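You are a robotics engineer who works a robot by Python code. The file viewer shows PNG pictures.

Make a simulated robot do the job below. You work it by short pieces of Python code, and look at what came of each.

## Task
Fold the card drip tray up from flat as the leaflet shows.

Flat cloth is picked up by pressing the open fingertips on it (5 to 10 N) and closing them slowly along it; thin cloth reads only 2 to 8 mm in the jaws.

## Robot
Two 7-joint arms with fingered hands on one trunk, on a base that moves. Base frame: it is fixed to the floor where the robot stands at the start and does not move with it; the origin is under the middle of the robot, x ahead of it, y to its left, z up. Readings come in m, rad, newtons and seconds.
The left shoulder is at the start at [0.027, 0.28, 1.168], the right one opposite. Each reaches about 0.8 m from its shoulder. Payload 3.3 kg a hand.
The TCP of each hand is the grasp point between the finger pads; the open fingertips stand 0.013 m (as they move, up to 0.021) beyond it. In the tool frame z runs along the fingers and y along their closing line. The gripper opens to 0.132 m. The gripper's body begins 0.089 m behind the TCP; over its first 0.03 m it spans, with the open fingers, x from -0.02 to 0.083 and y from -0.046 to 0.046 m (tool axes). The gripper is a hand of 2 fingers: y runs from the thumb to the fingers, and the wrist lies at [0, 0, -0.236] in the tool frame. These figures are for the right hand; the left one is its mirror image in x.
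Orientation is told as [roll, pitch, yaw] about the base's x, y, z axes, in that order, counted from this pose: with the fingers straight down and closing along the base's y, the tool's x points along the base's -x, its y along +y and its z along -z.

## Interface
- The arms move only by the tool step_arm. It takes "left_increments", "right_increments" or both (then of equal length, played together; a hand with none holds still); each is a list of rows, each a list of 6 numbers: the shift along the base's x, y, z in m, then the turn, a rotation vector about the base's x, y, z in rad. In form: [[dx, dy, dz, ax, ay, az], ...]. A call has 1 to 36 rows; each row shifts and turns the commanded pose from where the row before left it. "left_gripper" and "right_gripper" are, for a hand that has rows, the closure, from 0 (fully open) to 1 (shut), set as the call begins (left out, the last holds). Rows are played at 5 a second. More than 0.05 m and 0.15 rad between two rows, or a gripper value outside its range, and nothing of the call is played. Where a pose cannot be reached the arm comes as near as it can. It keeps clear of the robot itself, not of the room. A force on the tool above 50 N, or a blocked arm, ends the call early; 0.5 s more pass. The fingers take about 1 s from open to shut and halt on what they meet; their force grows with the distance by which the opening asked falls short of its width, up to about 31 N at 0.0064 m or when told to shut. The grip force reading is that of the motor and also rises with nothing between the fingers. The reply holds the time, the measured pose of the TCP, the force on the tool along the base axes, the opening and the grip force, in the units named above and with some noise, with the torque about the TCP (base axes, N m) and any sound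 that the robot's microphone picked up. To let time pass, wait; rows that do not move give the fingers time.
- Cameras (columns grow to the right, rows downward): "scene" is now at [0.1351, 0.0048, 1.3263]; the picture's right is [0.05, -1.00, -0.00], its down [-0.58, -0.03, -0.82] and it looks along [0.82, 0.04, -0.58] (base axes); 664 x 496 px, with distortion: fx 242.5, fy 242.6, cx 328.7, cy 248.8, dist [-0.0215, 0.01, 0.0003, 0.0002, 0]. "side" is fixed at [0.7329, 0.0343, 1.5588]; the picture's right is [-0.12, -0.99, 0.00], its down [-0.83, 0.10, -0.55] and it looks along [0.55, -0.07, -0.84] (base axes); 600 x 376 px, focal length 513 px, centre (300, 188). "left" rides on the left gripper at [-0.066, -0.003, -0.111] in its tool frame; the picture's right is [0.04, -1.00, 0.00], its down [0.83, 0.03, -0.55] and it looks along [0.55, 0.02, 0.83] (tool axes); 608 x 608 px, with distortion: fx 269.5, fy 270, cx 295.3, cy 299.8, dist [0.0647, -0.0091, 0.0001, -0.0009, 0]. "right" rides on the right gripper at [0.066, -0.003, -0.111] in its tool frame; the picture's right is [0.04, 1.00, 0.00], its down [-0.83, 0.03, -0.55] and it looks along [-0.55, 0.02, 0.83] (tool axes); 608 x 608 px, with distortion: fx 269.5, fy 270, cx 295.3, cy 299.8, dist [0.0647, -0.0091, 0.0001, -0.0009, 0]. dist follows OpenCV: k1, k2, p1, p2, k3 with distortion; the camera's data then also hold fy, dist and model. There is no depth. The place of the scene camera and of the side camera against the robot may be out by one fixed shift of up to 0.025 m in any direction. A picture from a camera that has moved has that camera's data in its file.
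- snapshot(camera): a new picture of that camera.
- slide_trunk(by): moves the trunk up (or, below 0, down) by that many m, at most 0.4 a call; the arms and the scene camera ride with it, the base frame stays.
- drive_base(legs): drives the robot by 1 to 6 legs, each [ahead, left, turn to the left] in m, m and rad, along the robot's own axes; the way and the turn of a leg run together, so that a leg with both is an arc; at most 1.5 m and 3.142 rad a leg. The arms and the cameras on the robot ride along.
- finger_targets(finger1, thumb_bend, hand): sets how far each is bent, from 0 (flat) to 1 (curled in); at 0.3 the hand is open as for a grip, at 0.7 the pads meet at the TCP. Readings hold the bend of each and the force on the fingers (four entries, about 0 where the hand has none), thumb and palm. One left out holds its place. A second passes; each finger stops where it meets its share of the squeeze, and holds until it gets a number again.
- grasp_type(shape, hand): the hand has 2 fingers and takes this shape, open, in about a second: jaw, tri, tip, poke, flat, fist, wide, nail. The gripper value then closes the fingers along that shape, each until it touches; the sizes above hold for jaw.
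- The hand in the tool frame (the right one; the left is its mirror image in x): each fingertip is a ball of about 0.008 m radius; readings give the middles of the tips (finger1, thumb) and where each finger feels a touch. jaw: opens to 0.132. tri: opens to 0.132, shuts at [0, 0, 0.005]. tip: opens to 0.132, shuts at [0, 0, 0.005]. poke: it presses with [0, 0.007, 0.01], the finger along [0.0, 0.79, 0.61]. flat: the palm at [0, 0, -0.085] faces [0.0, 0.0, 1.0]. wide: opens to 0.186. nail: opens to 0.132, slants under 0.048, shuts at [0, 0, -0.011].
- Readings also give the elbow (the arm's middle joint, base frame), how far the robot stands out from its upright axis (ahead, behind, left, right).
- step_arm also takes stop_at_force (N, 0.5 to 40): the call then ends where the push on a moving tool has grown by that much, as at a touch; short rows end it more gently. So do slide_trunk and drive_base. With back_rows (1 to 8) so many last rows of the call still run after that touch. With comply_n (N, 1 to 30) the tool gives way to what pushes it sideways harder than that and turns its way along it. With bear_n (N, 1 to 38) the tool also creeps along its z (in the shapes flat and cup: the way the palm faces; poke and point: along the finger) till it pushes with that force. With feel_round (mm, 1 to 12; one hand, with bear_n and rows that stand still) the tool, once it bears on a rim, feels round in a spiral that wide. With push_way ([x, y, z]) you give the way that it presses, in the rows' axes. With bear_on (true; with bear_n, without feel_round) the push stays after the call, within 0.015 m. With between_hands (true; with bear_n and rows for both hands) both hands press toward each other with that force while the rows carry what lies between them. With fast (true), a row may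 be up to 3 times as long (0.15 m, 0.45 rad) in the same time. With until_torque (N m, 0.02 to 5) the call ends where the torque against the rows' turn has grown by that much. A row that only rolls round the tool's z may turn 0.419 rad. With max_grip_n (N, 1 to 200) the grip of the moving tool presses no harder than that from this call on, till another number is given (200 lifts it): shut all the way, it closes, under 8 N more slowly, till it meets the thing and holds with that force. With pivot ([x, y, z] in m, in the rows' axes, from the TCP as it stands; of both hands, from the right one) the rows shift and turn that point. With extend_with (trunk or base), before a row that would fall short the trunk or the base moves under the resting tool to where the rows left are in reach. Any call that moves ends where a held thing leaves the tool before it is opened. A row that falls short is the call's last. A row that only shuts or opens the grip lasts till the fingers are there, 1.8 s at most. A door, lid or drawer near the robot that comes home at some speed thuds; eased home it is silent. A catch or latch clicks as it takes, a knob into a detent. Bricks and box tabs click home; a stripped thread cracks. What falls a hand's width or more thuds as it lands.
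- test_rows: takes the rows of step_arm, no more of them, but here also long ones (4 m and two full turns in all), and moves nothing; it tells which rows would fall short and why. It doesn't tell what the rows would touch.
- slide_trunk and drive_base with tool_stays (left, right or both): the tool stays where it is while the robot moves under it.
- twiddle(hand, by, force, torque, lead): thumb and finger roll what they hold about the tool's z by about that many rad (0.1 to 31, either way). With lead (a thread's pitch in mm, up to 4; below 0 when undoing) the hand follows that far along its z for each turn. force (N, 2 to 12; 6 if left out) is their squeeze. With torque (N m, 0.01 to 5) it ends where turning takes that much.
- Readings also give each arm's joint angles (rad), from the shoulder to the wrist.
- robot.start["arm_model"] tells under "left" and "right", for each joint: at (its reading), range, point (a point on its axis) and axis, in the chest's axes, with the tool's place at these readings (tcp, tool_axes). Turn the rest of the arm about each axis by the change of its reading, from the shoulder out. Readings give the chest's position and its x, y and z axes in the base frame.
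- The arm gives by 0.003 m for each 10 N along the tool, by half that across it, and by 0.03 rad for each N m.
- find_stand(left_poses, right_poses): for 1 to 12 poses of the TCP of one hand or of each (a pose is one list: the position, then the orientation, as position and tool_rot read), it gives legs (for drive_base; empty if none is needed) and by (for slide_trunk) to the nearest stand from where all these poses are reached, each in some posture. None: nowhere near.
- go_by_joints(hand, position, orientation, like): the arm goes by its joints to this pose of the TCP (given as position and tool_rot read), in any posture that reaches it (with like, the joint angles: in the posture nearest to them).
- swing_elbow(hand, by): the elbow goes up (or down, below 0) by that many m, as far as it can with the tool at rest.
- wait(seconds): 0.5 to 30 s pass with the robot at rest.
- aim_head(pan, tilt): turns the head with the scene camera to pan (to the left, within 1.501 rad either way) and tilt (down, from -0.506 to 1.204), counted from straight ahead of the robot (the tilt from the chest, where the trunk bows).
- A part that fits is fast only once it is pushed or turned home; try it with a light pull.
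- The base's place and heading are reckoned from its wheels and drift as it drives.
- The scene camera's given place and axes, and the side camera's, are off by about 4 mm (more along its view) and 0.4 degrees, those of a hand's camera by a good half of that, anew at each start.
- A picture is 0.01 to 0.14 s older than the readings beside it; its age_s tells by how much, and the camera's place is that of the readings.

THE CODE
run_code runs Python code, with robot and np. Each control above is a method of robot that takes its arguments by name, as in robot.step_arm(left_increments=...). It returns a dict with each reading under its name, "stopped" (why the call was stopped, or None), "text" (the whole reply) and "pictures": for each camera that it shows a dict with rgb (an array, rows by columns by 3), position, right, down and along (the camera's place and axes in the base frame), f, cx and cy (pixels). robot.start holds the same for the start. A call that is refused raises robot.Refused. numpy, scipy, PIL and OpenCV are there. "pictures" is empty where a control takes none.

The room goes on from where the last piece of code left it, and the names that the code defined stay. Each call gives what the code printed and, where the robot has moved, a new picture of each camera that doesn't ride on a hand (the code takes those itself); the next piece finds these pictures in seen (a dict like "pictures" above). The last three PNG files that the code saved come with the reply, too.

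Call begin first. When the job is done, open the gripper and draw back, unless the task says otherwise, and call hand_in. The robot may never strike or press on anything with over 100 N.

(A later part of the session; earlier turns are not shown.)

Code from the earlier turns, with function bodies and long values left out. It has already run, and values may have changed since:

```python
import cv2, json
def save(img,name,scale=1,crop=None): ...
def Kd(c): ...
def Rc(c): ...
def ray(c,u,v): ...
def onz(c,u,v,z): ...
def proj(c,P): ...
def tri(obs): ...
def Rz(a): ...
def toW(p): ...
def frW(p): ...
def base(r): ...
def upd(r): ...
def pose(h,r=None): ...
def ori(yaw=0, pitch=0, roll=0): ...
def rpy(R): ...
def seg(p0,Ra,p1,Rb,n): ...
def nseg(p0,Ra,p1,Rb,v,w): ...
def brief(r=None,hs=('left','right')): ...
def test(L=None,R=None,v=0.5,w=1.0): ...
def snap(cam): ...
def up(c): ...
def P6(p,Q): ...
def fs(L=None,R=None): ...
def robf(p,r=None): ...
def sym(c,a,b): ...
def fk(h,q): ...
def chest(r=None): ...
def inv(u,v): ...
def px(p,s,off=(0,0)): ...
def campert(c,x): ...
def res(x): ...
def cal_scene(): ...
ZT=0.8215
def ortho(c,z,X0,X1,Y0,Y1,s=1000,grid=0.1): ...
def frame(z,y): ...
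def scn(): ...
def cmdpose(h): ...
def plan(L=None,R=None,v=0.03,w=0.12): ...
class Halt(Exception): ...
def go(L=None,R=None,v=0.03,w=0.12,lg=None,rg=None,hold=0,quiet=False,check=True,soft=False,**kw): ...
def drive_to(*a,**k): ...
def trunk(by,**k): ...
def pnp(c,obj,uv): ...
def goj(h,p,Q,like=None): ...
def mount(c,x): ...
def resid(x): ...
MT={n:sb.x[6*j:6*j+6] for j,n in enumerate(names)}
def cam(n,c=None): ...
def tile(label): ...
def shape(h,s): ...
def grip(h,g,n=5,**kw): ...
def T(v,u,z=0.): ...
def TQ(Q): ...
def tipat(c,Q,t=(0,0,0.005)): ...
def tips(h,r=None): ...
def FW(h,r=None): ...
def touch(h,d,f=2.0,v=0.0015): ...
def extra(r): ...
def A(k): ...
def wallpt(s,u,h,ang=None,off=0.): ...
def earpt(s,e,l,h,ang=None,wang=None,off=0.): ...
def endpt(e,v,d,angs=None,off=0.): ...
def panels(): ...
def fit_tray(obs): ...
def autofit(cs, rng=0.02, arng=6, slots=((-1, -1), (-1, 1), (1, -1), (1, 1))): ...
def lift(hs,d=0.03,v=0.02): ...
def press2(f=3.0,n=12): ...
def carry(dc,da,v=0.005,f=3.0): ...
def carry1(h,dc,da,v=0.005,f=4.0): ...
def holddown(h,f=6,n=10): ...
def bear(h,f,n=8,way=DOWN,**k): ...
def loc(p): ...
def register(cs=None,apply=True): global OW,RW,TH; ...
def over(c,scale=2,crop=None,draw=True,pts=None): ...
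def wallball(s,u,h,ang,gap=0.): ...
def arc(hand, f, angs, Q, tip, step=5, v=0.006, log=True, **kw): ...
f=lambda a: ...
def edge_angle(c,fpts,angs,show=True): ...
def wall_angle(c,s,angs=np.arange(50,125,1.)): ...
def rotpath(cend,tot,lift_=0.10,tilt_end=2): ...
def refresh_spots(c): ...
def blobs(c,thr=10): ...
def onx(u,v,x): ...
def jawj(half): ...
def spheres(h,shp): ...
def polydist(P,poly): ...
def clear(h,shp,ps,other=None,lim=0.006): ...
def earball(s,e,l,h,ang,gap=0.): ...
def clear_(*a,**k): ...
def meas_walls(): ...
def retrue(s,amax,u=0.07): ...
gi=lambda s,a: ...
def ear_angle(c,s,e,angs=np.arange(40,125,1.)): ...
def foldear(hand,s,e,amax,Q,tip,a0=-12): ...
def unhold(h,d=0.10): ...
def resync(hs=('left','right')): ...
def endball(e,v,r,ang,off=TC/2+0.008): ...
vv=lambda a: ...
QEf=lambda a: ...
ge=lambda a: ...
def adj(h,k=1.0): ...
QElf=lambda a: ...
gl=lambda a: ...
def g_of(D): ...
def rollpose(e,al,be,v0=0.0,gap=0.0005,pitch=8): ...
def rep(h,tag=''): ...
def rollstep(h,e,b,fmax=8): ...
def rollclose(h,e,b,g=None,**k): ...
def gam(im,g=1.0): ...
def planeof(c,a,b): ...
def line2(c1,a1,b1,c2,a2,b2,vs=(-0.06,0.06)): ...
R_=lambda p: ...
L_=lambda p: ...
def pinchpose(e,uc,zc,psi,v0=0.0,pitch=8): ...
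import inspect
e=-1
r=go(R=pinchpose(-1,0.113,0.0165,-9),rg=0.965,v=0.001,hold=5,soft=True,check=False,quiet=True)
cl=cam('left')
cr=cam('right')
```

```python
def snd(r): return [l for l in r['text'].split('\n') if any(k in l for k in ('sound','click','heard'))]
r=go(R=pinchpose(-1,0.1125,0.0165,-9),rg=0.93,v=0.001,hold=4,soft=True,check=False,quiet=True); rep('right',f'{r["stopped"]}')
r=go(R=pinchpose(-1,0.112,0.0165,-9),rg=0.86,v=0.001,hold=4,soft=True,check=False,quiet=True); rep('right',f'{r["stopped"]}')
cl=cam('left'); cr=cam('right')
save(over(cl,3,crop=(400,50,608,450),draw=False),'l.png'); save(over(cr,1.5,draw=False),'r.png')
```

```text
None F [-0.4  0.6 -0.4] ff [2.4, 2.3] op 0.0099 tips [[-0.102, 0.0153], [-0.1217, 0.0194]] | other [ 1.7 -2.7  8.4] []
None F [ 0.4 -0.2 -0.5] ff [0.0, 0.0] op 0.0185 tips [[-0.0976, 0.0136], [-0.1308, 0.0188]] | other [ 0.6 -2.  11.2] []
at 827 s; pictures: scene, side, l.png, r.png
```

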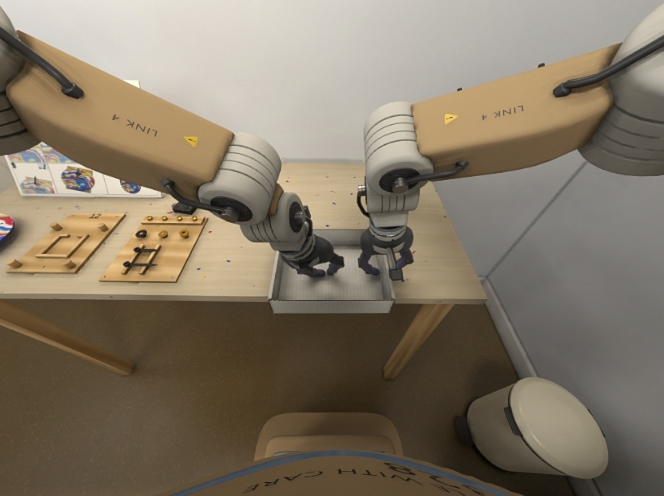

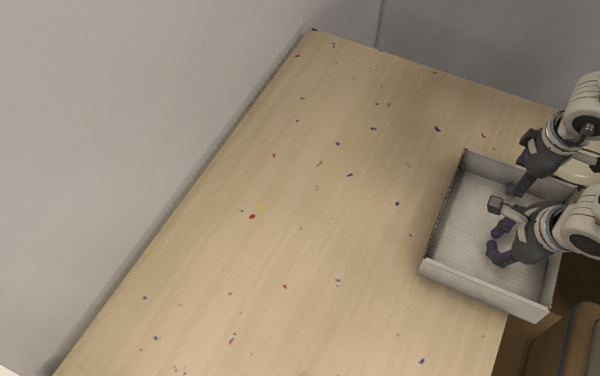

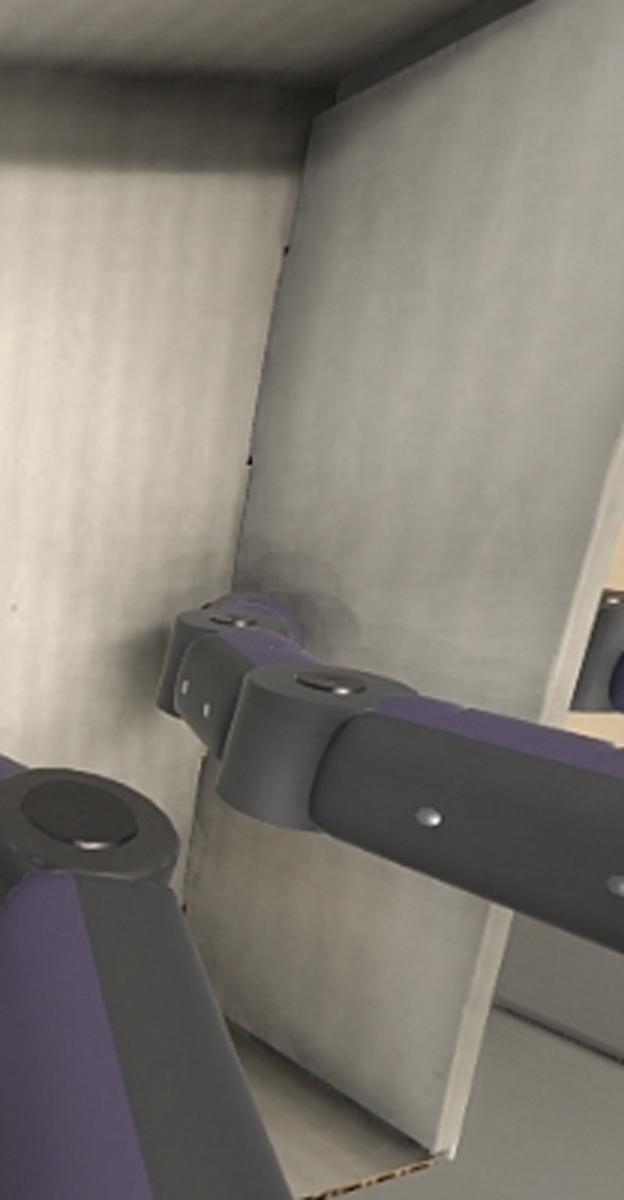

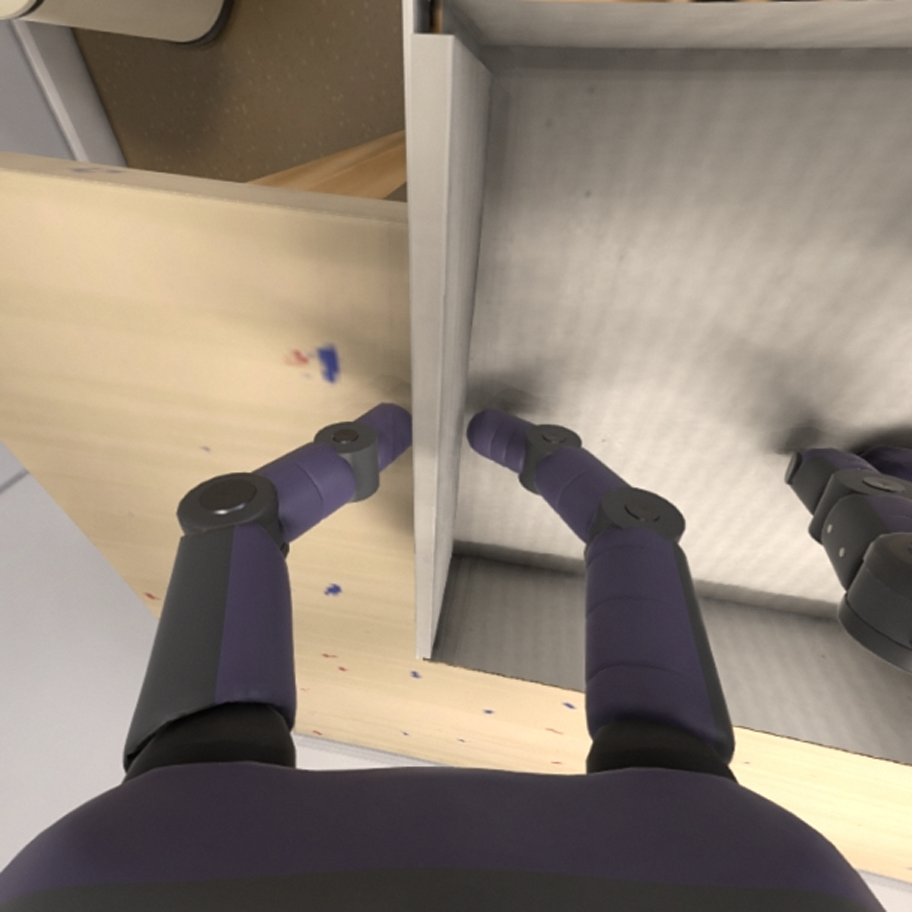

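```python
e=-1
r=go(R=pinchpose(e,0.114,0.02,0),rg=0.7,v=0.004,hold=2,soft=True,check=False,quiet=True); rep('right')
r=go(R=[pinchpose(e,0.114,0.09,0),pinchpose(e,0.17,0.13,12)],v=0.03,quiet=True); rep('right')
unhold('left',0.13); rep('left')
cl=cam('left'); cr=cam('right')
save(over(cl,1.5,draw=False),'l.png'); save(over(cr,1.5,draw=False),'r.png')
print(MT)
```

```text
F [-0.2 -1.  -0.1] ff [0.0, 0.0] op 0.0399 tips [[-0.0863, 0.0213], [-0.1421, 0.0204]] | other [ 0.9 -2.3  9.7] []
  !! off right [-0.0012 -0.0041 -0.0029] 0.005
 F [ 0.4 -0.7 -0.3] ff [0.0, 0.0] op 0.0399 tips [[-0.1464, 0.1325], [-0.2009, 0.1204]] | other [ 0.9 -2.1 10.6] []
 F [-0.7 -0.2 -0.3] ff [0.0, 0.0] op 0.0037 tips [[0.022, 0.1374], [0.0021, 0.1434]] | other [0.5 1.1 0.1] []
{'scene': array([-0.0072,  0.0038, -0.0057,  0.0013,  0.003 , -0.0028]), 'left': array([-0.    ,  0.0009,  0.0005,  0.0002, -0.0005, -0.0022]), 'right': array([ 0.0006, -0.0024, -0.0021,  0.0007, -0.0004,  0.0006]), 'side': array([-0.0078,  0.0087, -0.013 , -0.001 ,  0.0079,  0.0055])}
at 834 s; pictures: scene, side, l.png, r.png
```

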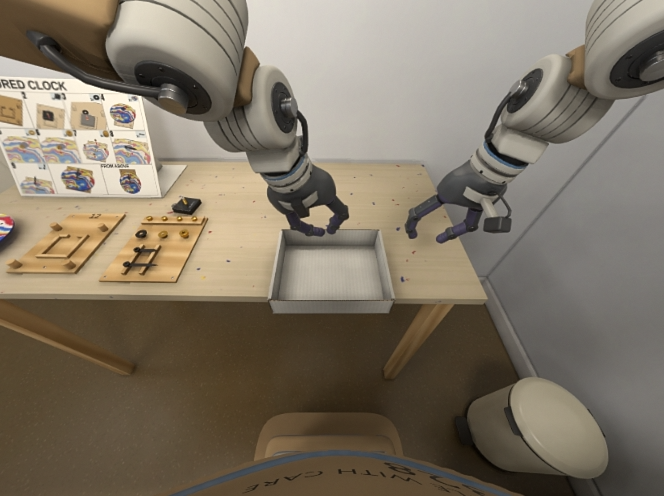

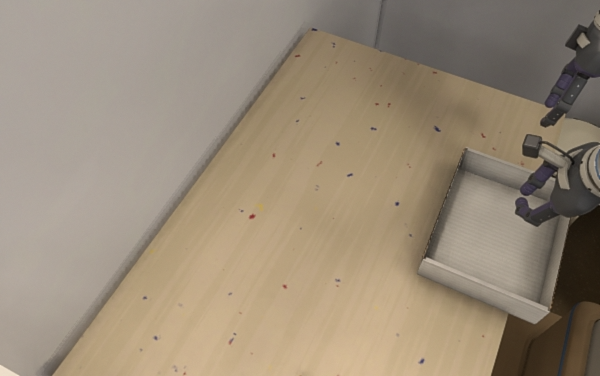

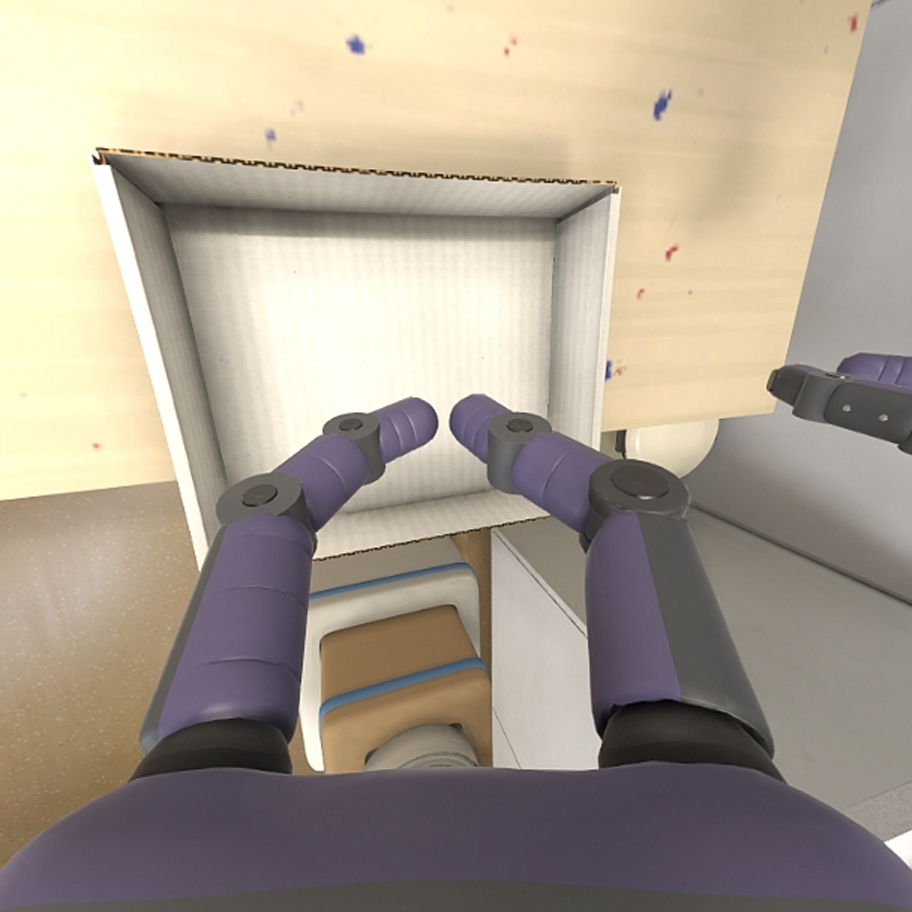

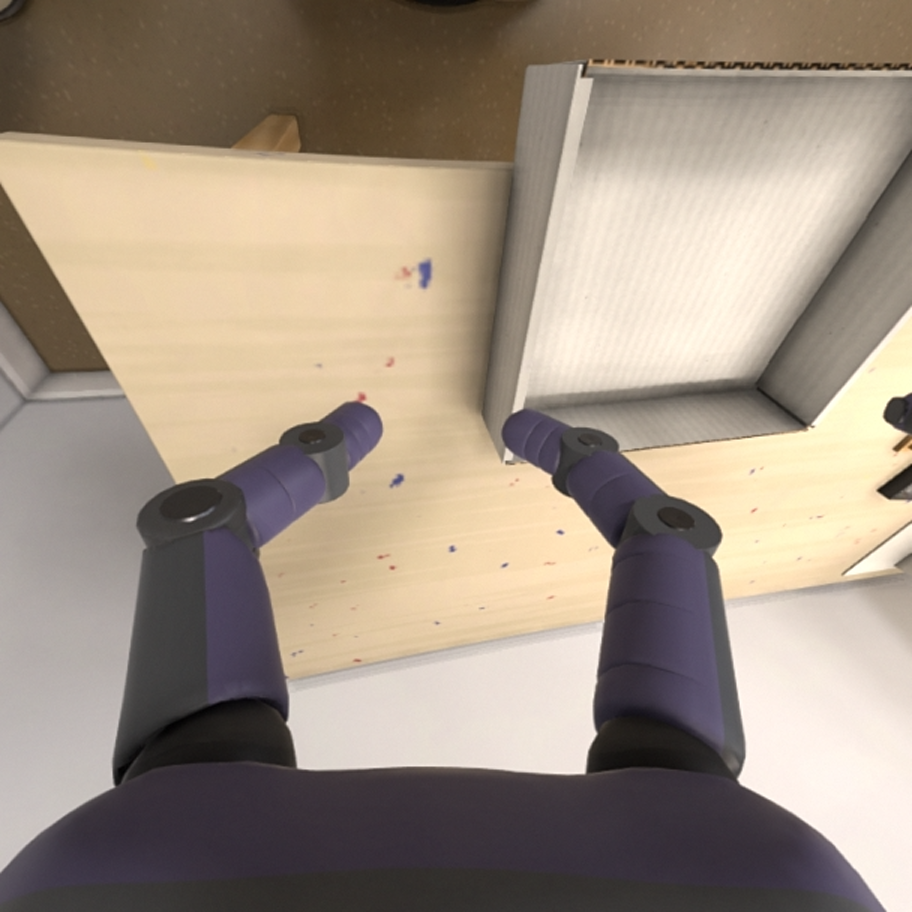

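```python
for n in ['HE','HO','HS','TC','HI','HB','HL','HW','HT','HTAB']:
    if n in globals(): print(n,globals()[n])
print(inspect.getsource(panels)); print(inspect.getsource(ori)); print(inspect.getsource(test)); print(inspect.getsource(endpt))
go(L=(np.array([0.05,0.62,1.03]),ori(0,10,-10)),v=0.06,w=0.3)
def camtool(h,cpos,Q):
    off=np.array([0.066 if h=='right' else -0.066,-0.003,-0.111]); return (cpos-Q@off,Q)
for yaw in (50,-50,70,-70):
    Q=Rz(np.radians(yaw))@ori(0,35,0); s=np.sign(yaw)
    ps=camtool('right',T(-0.03,s*0.03,0.105),Q); print(yaw,loc(ps[0][None]).round(3)); 
    try: print(test(R=[ps]))
    except Exception as ex: print(ex)
```

```text
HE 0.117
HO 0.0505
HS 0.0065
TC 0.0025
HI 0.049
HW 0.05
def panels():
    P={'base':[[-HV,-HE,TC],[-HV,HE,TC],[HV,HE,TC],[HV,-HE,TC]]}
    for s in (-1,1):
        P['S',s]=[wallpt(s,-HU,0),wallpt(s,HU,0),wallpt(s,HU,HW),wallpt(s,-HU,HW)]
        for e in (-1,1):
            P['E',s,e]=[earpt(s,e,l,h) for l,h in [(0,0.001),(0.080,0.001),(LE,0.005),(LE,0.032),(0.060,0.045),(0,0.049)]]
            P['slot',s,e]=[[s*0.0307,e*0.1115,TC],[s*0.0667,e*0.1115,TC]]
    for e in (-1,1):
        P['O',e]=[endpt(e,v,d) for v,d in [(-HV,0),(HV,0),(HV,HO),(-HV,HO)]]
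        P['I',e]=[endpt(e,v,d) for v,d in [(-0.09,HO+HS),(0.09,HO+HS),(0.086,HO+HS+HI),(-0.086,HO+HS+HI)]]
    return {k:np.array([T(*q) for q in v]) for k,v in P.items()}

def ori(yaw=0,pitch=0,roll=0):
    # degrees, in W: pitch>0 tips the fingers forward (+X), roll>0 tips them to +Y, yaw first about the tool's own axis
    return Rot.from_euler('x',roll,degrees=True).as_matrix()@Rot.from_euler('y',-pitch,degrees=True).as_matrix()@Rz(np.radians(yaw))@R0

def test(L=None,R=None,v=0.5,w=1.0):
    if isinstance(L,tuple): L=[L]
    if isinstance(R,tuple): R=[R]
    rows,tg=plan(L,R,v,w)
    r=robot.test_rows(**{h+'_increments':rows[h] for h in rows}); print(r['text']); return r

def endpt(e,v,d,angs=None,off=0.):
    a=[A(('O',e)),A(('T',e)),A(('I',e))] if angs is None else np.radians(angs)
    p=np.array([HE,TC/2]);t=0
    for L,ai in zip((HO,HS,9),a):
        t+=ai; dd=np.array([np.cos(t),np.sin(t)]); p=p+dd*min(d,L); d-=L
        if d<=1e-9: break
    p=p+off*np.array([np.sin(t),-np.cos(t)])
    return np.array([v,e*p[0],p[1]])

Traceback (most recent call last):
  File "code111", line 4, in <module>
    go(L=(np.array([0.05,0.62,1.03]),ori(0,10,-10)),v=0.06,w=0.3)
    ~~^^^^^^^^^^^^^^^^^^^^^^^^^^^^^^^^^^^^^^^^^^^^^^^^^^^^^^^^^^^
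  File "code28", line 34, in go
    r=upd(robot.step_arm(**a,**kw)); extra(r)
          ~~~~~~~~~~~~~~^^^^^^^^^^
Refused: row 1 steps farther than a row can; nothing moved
at 834 s; pictures: scene, side
```

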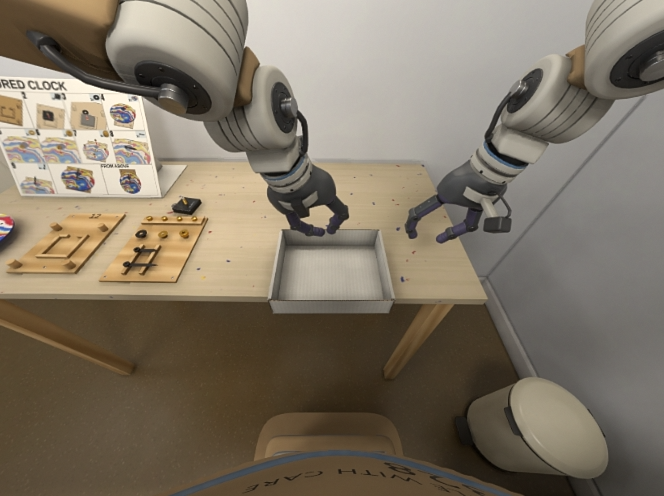

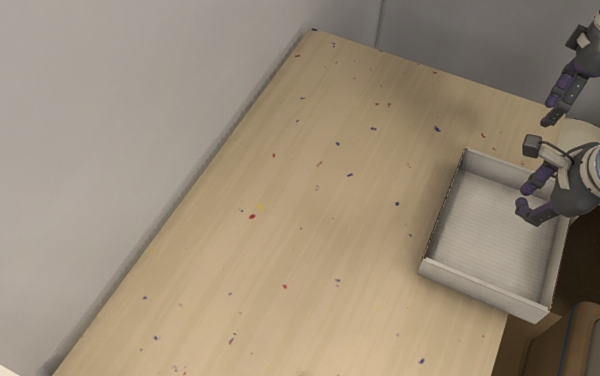

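```python
go(L=(np.array([0.05,0.62,1.05]),ori(0,10,-10)),v=0.03,w=0.12)
def camtool(h,cpos,Q):
    off=np.array([0.066 if h=='right' else -0.066,-0.003,-0.111]); return (cpos-Q@off,Q)
for yaw in (50,-50,70,-70):
    Q=Rz(np.radians(yaw))@ori(0,35,0); s=np.sign(yaw)
    ps=camtool('right',T(-0.03,s*0.03,0.115),Q); print(yaw,loc(ps[0][None]).round(3)); 
    try: test(R=[ps])
    except Exception as ex: print(ex)
```

```text
l p[0.0487 0.6206 1.0479] z[ 0.18 -0.18 -0.97] y[-0.    0.98 -0.18] F[-0.5  0.   0.7] op0.0037 gf0.1 ff[0.0, 0.0, 0.0, 0.0] el[-0.19  0.78  1.33]
 t 837.1 stopped None {}
50 [[0.044 0.122 0.062]]
every row is in reach
right fingertips at the last pose, as now bent (base frame): [[0.969, -0.228, 0.877], [1.023, -0.213, 0.877]]
-50 [[ 0.048 -0.119  0.062]]
right hand would fall short: row 2 (row 2: the arm would meet the robot's body; short by 0.012 m and 0.122 rad; the last pose is in reach with the trunk moved by 0.1 m; with extend_with the robot looks for a place from which the rows are in reach)
right fingertips at the last pose, as now bent (base frame): [[1.199, -0.325, 0.877], [1.205, -0.38, 0.877]]
70 [[0.008 0.142 0.062]]
every row is in reach
right fingertips at the last pose, as now bent (base frame): [[0.936, -0.256, 0.877], [0.981, -0.223, 0.877]]
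-70 [[ 0.013 -0.14   0.062]]
right hand would fall short: row 2 (row 2: the arm would meet the robot's body; short by 0.012 m and 0.209 rad; the last pose is in reach with the trunk moved by 0.15 m; with extend_with the robot looks for a place from which the rows are in reach)
right fingertips at the last pose, as now bent (base frame): [[1.207, -0.367, 0.877], [1.194, -0.422, 0.877]]
at 837 s; pictures: scene, side
```

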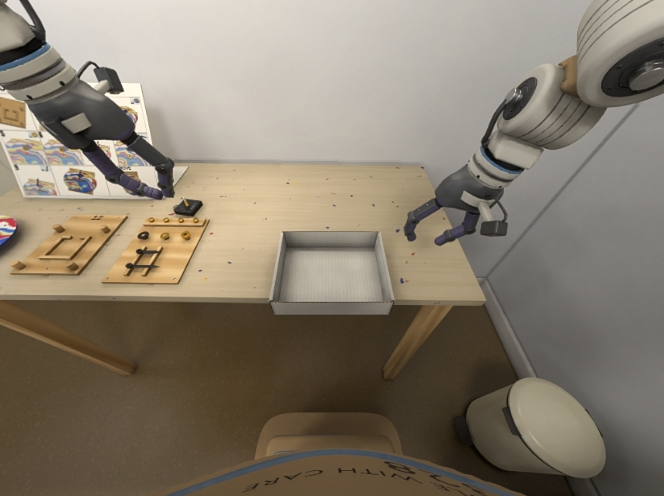

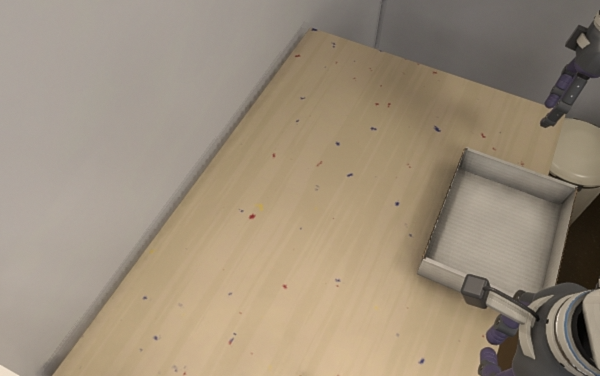

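```python
def lookend(h,e,zc=0.13,uc=0.03,v0=0.0,roll=38):
    Q=ori(90,0,e*roll); return camtool(h,T(v0,e*uc,zc),Q)
ps=lookend('right',1); print(loc(ps[0][None]))
go(R=[(T(0,-0.1,0.17),ori(30,5,20)),(ps[0]+[0,0,0.06],ps[1])],rg=0.0,v=0.03,w=0.12)
go(R=ps,v=0.015,stop_at_force=3,hold=3)
CE1=[cam('right') for i in range(4)]
def avg(cs):
    c=dict(cs[0]); c['rgb']=np.mean([x['rgb'] for x in cs],0).round().astype(np.uint8); return c
CE1=avg(CE1)
save(over(CE1,1.8,draw=False),'r.png')
```

```text
[[-0.0026  0.1504  0.0832]]
 r p[0.0427 0.495  0.9602] z[ 0.    0.62 -0.79] y[-1. -0. -0.] F[0.1 0.4 0.6] op0.1311 gf0.1 ff[0.1, 0.0, 0.1, 0.0] el[-0.08  0.13  1.23]
 t 840.6 stopped None {}
  !! off right [-0.0004 -0.002  -0.0045] 0.003
 r p[0.0412 0.4952 0.9023] z[ 0.    0.62 -0.79] y[-1.  0. -0.] F[-0.1 -0.2 -0.3] op0.1311 gf0.0 ff[0.1, 0.0, 0.0, 0.0] el[-0.07  0.13  1.2 ]
 t 844.4 stopped None {}
at 844 s; pictures: scene, side, r.png
```

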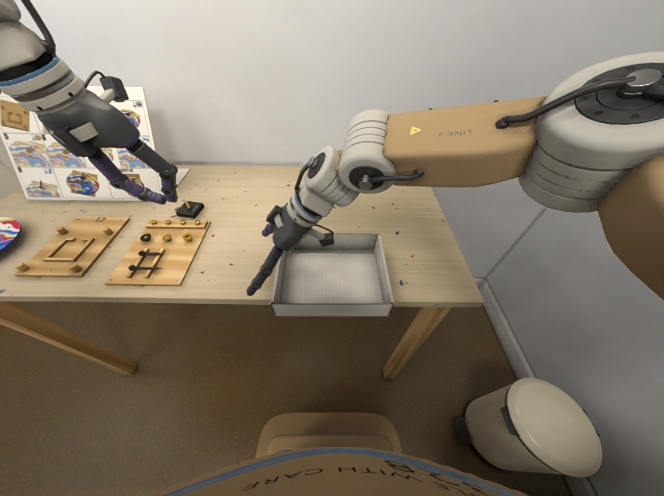

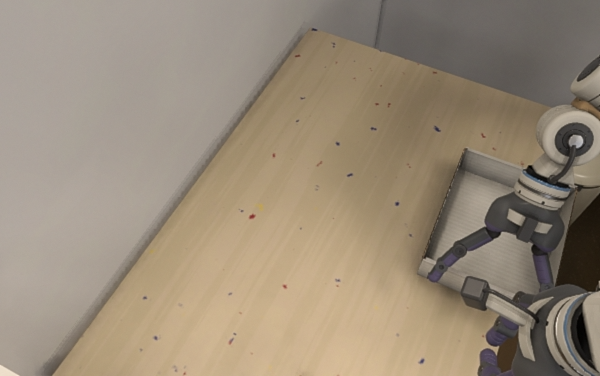

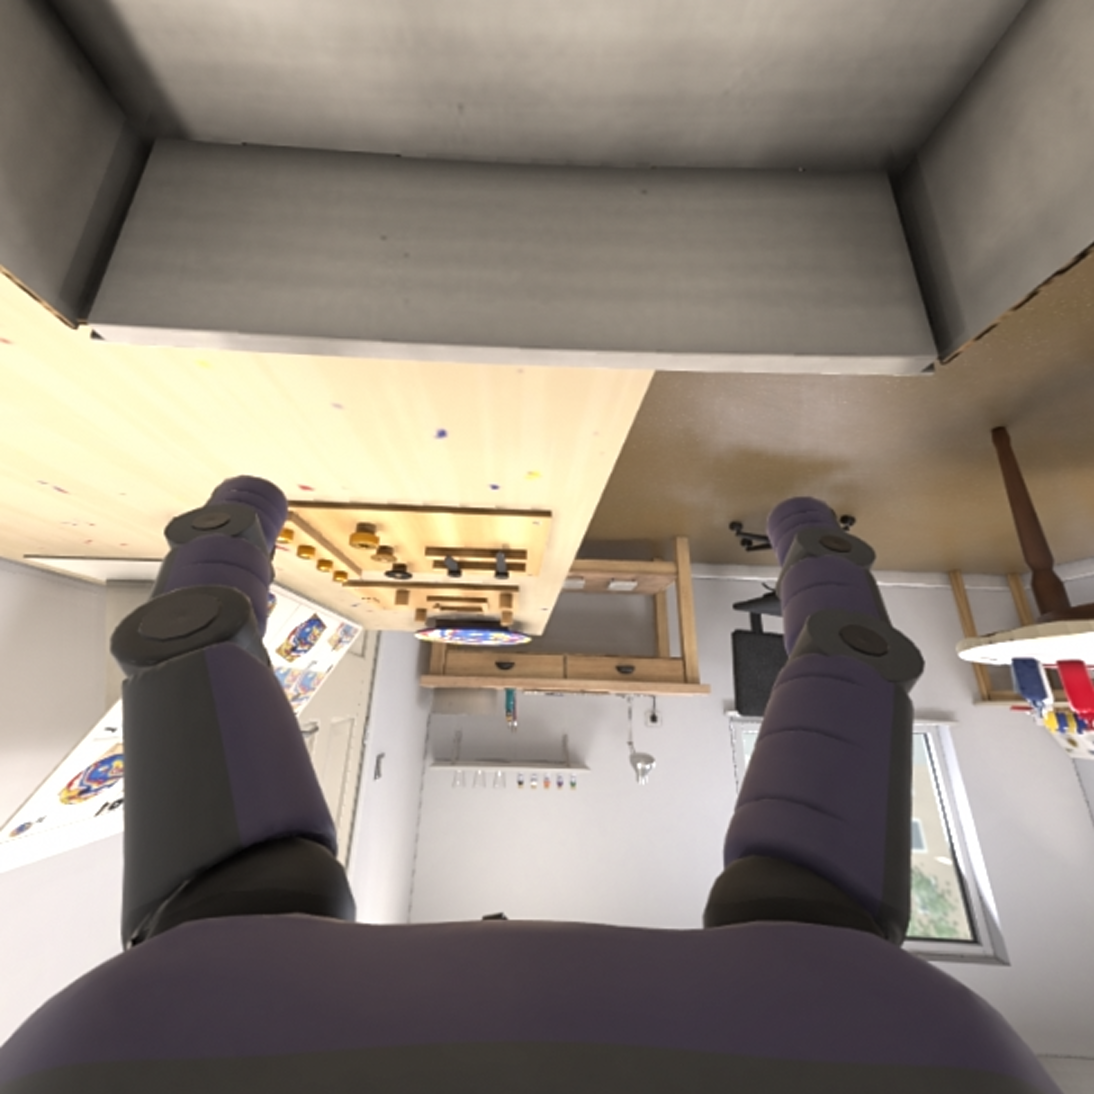

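```python
resync(('right',))
go(R=[(cmdpose('right')[0]+[0,0,0.07],None),(T(0,-0.05,0.2),ori(45,5,25)),(T(0,-0.25,0.22),ori(0,10,10))],v=0.03,w=0.12,quiet=True)
ps=lookend('left',-1); print(loc(ps[0][None]))
go(L=[(T(0,0.1,0.2),ori(30,5,-20)),(ps[0]+[0,0,0.06],ps[1])],lg=0.0,v=0.03,w=0.12)
go(L=ps,v=0.015,stop_at_force=3,hold=3)
CE2=avg([cam('left') for i in range(4)])
save(over(CE2,1.8,draw=False),'l.png')
a=over(CE1,3,crop=(0,40,608,230),draw=False); b=over(CE2,3,crop=(0,40,608,230),draw=False)
save(np.vstack([a[::-1,::-1],b[::-1,::-1]]),'cmp.png')
```

```text
[[-0.0034 -0.1503  0.0832]]
 l p[0.0428 0.1957 0.9607] z[ 0.   -0.61 -0.79] y[-1.  0. -0.] F[-1.1  0.1 -0.6] op0.1307 gf0.0 ff[0.0, 0.0, 0.0, 0.0] el[-0.08  0.56  1.19]
 t 854.3 stopped None {}
  !! off left [-0.0005 -0.0005 -0.004 ] 0.005
 l p[0.0441 0.1971 0.9032] z[ 0.   -0.61 -0.79] y[-1.  0. -0.] F[ 0.7 -0.1  0. ] op0.1307 gf0.0 ff[0.1, 0.0, 0.1, 0.1] el[-0.07  0.56  1.16]
 t 857.5 stopped None {}
at 858 s; pictures: scene, side, l.png, cmp.png
```

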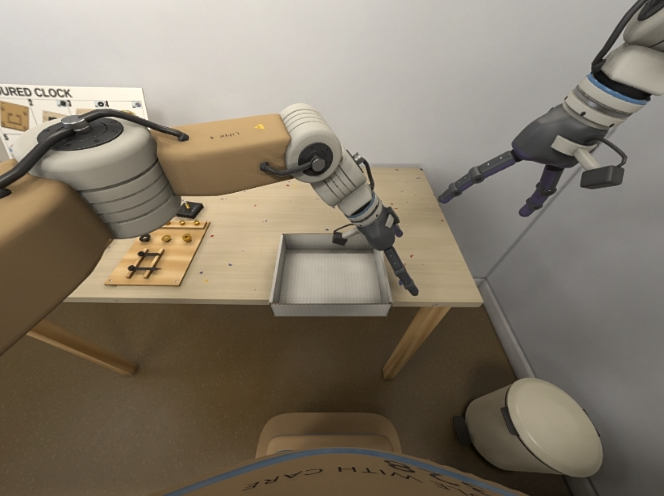

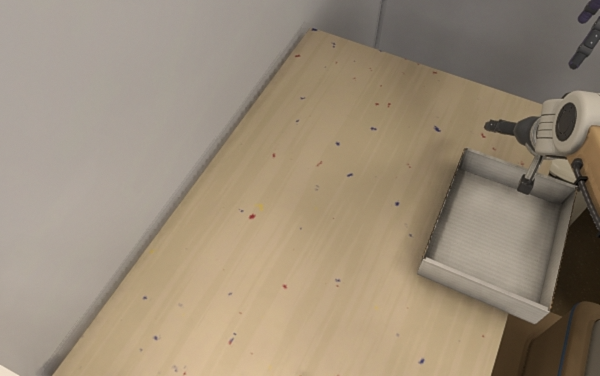

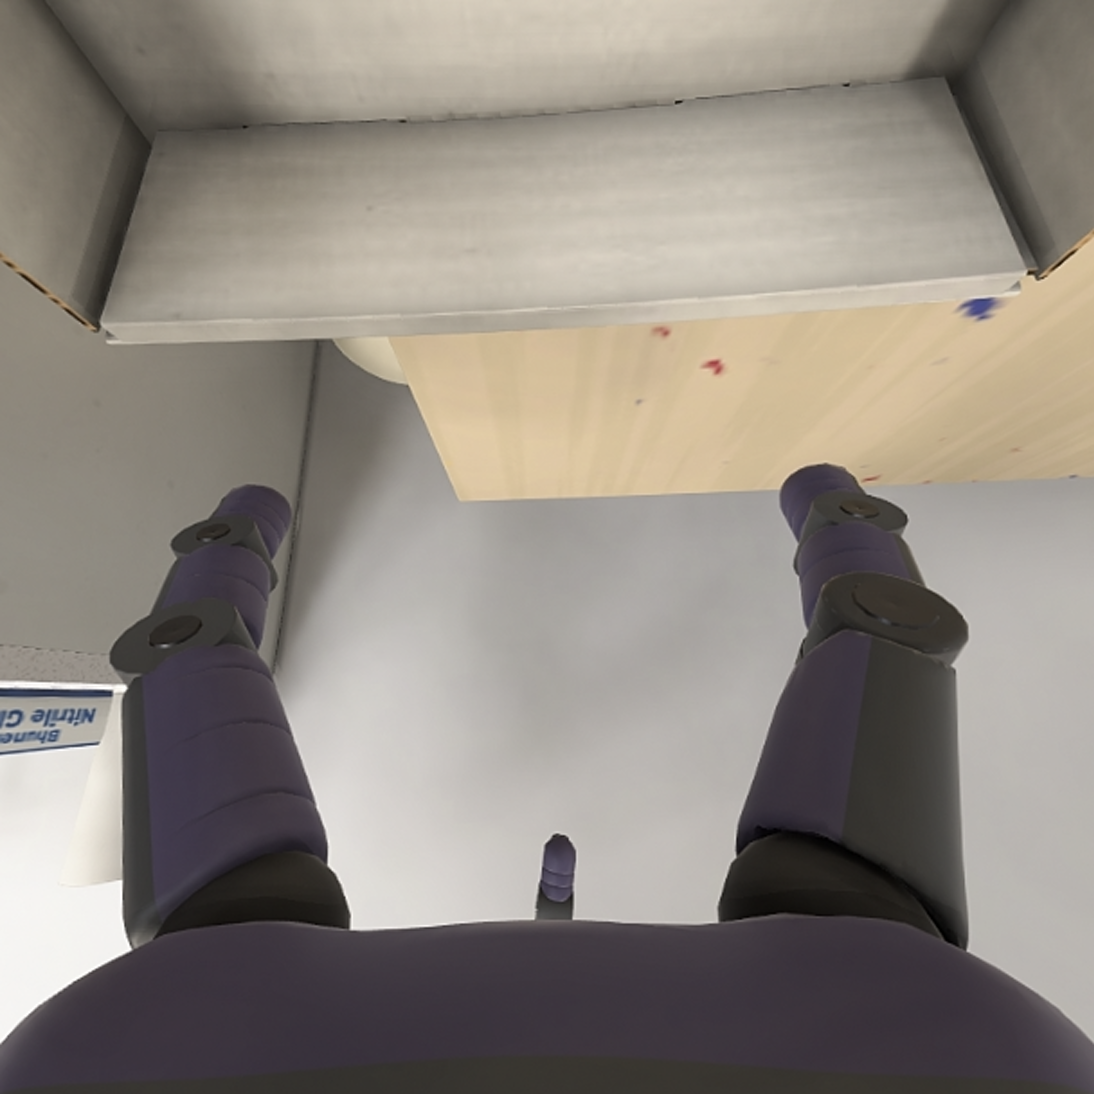

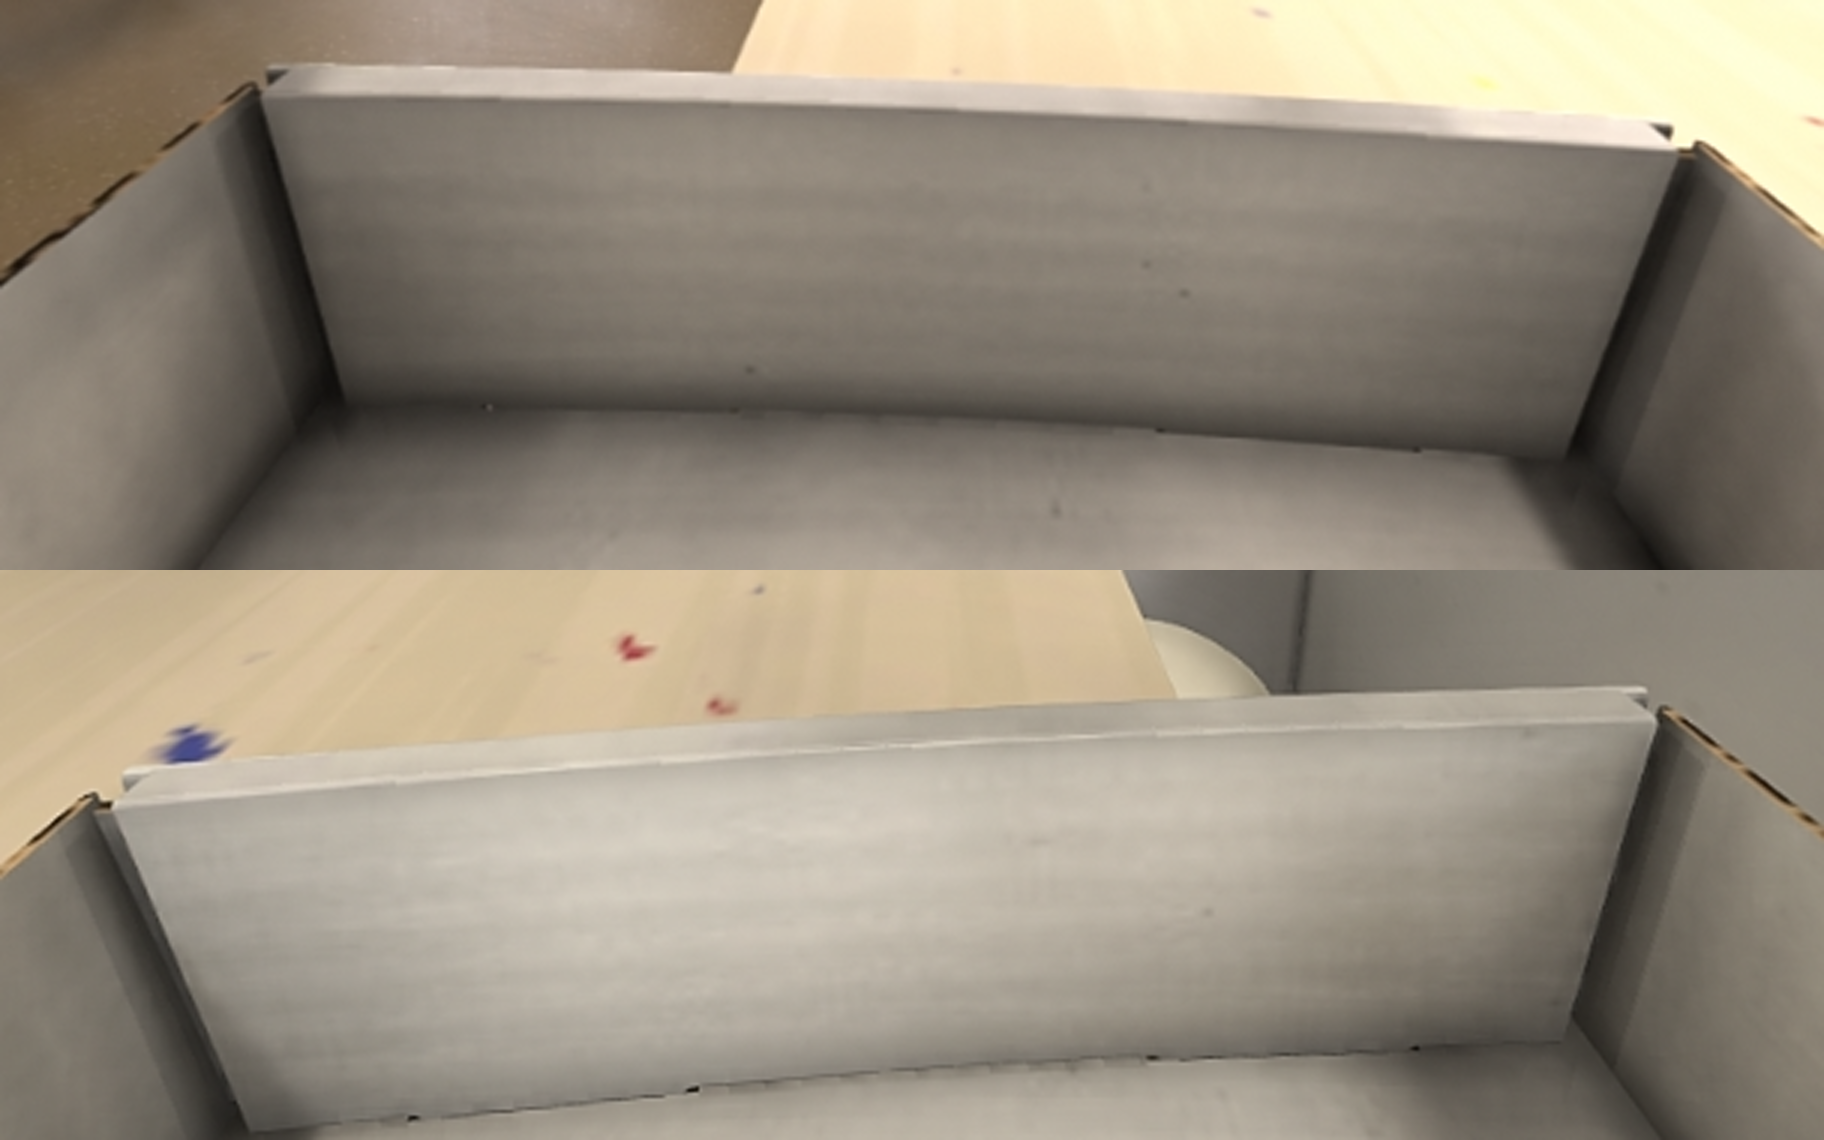

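```python
def cr_(c,x,y,w=60,h=40,s=8):
    a=c['rgb'][int(y-h/2):int(y+h/2),int(x-w/2):int(x+w/2)].astype(float)
    a=np.clip((a-a.min())/(np.percentile(a,99)-a.min())*255,0,255).astype(np.uint8)
    return cv2.resize(a,None,fx=s,fy=s,interpolation=cv2.INTER_CUBIC)[::-1,::-1]
r1=np.hstack([cr_(CE1,515,200),cr_(CE1,52,183)]); r2=np.hstack([cr_(CE2,568,155),cr_(CE2,60,183)])
save(np.vstack([r1,r2]),'corners.png')
r1=np.hstack([cr_(CE1,402,93,120,24,6),cr_(CE1,180,83,120,24,6)]); r2=np.hstack([cr_(CE2,424,52,120,24,6),cr_(CE2,180,69,120,24,6)])
save(np.vstack([r1,r2]),'slots.png')
```

```text
at 858 s; pictures: corners.png, slots.png
```

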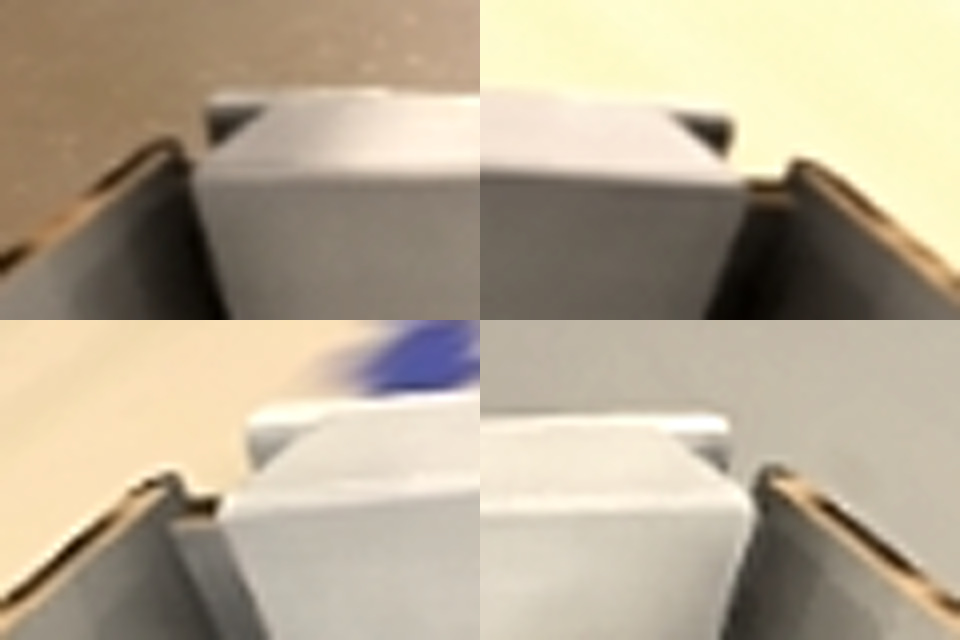

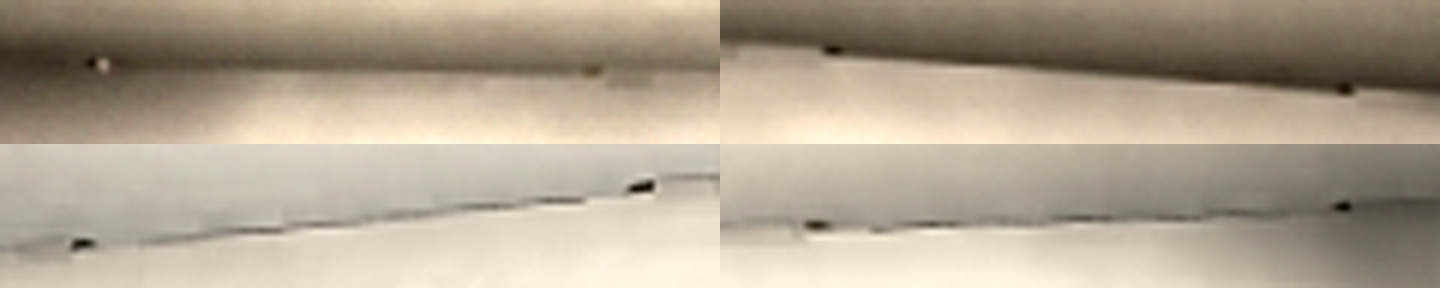

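```python
resync(('left',))
Qp=ori(90,0,-28)
r=go(L=(T(0,-0.115,0.10),Qp),lg=0.45,v=0.015,hold=3)
print(loc(tips('left')).round(4))
tp=tips('left').mean(0); d=T(0,-0.112,0.075)-tp
r=go(L=(cmdpose('left')[0]+d,None),v=0.008,hold=3,stop_at_force=3); print(loc(tips('left')).round(4))
C0=avg([cam('left') for i in range(3)]); save(over(C0,1.8,draw=False),'l.png')
```

```text
 l p[0.0479 0.2319 0.9182] z[ 0.   -0.47 -0.88] y[-1.   -0.01 -0.  ] F[-0.1  0.2  0.5] op0.0705 gf0.1 ff[0.1, 0.0, 0.0, 0.0] el[-0.08  0.55  1.19]
 t 860.2 stopped None {}
[[-0.0384 -0.1173  0.0924]
 [ 0.0473 -0.1177  0.0918]]
 l p[0.0417 0.2383 0.9026] z[ 0.   -0.47 -0.88] y[-1.   -0.01 -0.  ] F[ 0.7 -0.1  0.6] op0.072 gf0.0 ff[0.0, 0.1, 0.0, 0.0] el[-0.07  0.56  1.18]
 t 861.7 stopped None {}
[[-0.0483 -0.111   0.0756]
 [ 0.0389 -0.1095  0.0775]]
at 862 s; pictures: scene, side, l.png
```

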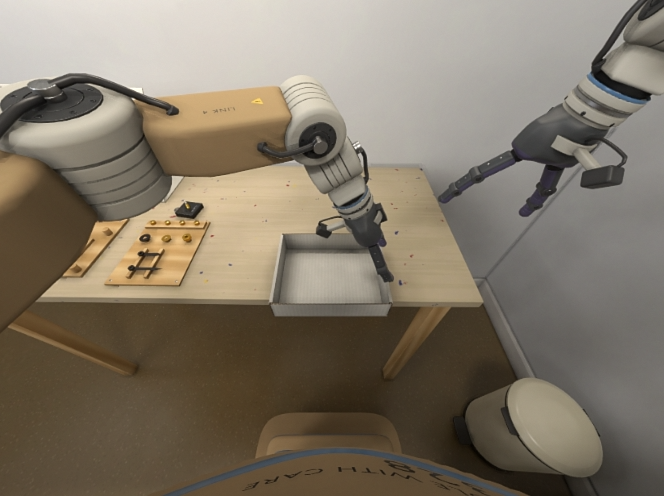

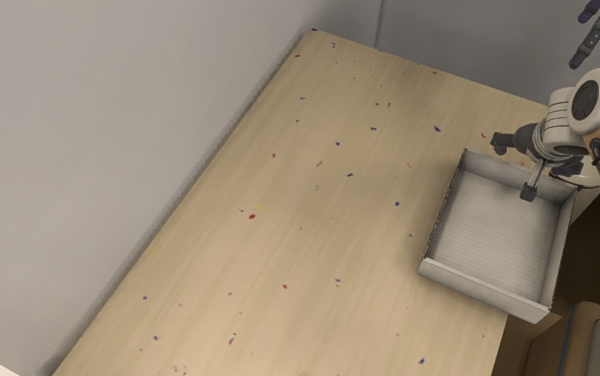

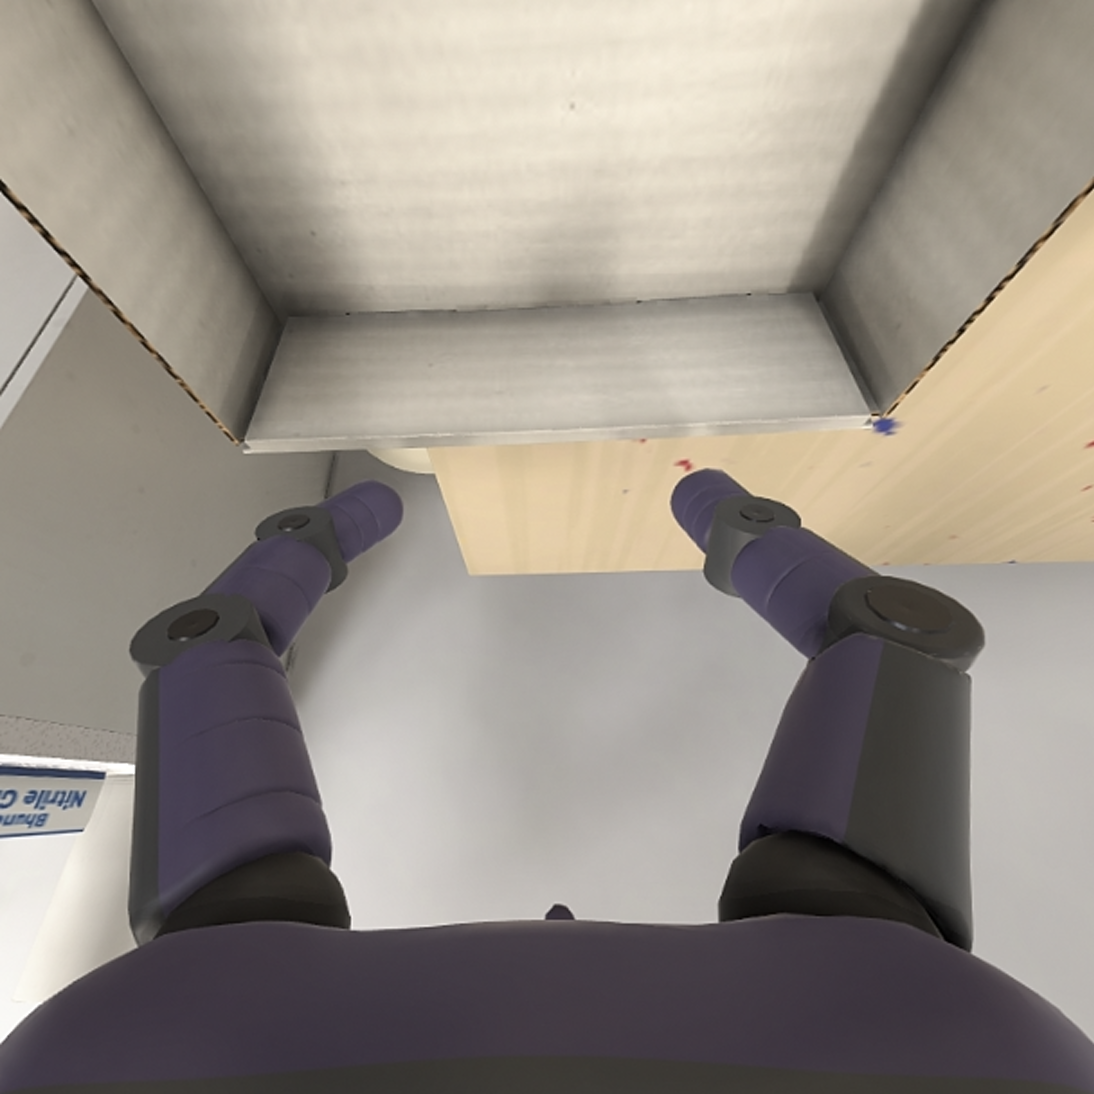

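```python
for c,pts in ((C0,[(247,441),(246,453),(876,416),(868,428)]),(CE2,[(100,325),(107,345),(1027,272),(1020,294)])):
    for p in pts:
        uv=(np.array(p)+0.5)/1.8-0.5
        try:
            q=toW(onz(c,uv,ZT+0.053)); print(p,loc(np.atleast_2d(q)).round(4))
        except Exception as ex: print(ex)
```

```text
onz() missing 1 required positional argument: 'z'
onz() missing 1 required positional argument: 'z'
onz() missing 1 required positional argument: 'z'
onz() missing 1 required positional argument: 'z'
onz() missing 1 required positional argument: 'z'
onz() missing 1 required positional argument: 'z'
onz() missing 1 required positional argument: 'z'
onz() missing 1 required positional argument: 'z'
at 862 s; pictures: none, as the robot has not moved
```

```python
for c,pts in ((C0,[(247,441),(246,453),(876,416),(868,428)]),(CE2,[(100,325),(107,345),(1027,272),(1020,294)])):
    for p in pts:
        uv=(np.array(p)+0.5)/1.8-0.5
        q=toW(onz(c,uv[0],uv[1],ZT+0.053)); print(p,loc(np.atleast_2d(q)).round(4))
for c,pts in ((CE1,[(88,323),(93,339),(939,357),(934,374)]),):
    for p in pts:
        uv=(np.array(p)+0.5)/1.8-0.5
        q=toW(onz(c,uv[0],uv[1],ZT+0.053)); print(p,loc(np.atleast_2d(q)).round(4))
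```

```text
(247, 441) [[-0.0874 -0.1111  0.053 ]]
(246, 453) [[-0.0907 -0.1165  0.053 ]]
(876, 416) [[ 0.0946 -0.1109  0.053 ]]
(868, 428) [[ 0.0953 -0.1159  0.053 ]]
(100, 325) [[-0.0893 -0.1113  0.053 ]]
(107, 345) [[-0.0928 -0.1168  0.053 ]]
(1027, 272) [[ 0.0927 -0.1107  0.053 ]]
(1020, 294) [[ 0.0963 -0.1162  0.053 ]]
(88, 323) [[0.0879 0.112  0.053 ]]
(93, 339) [[0.0908 0.1167 0.053 ]]
(939, 357) [[-0.0883  0.1117  0.053 ]]
(934, 374) [[-0.0917  0.1171  0.053 ]]
at 862 s; pictures: none, as the robot has not moved
```

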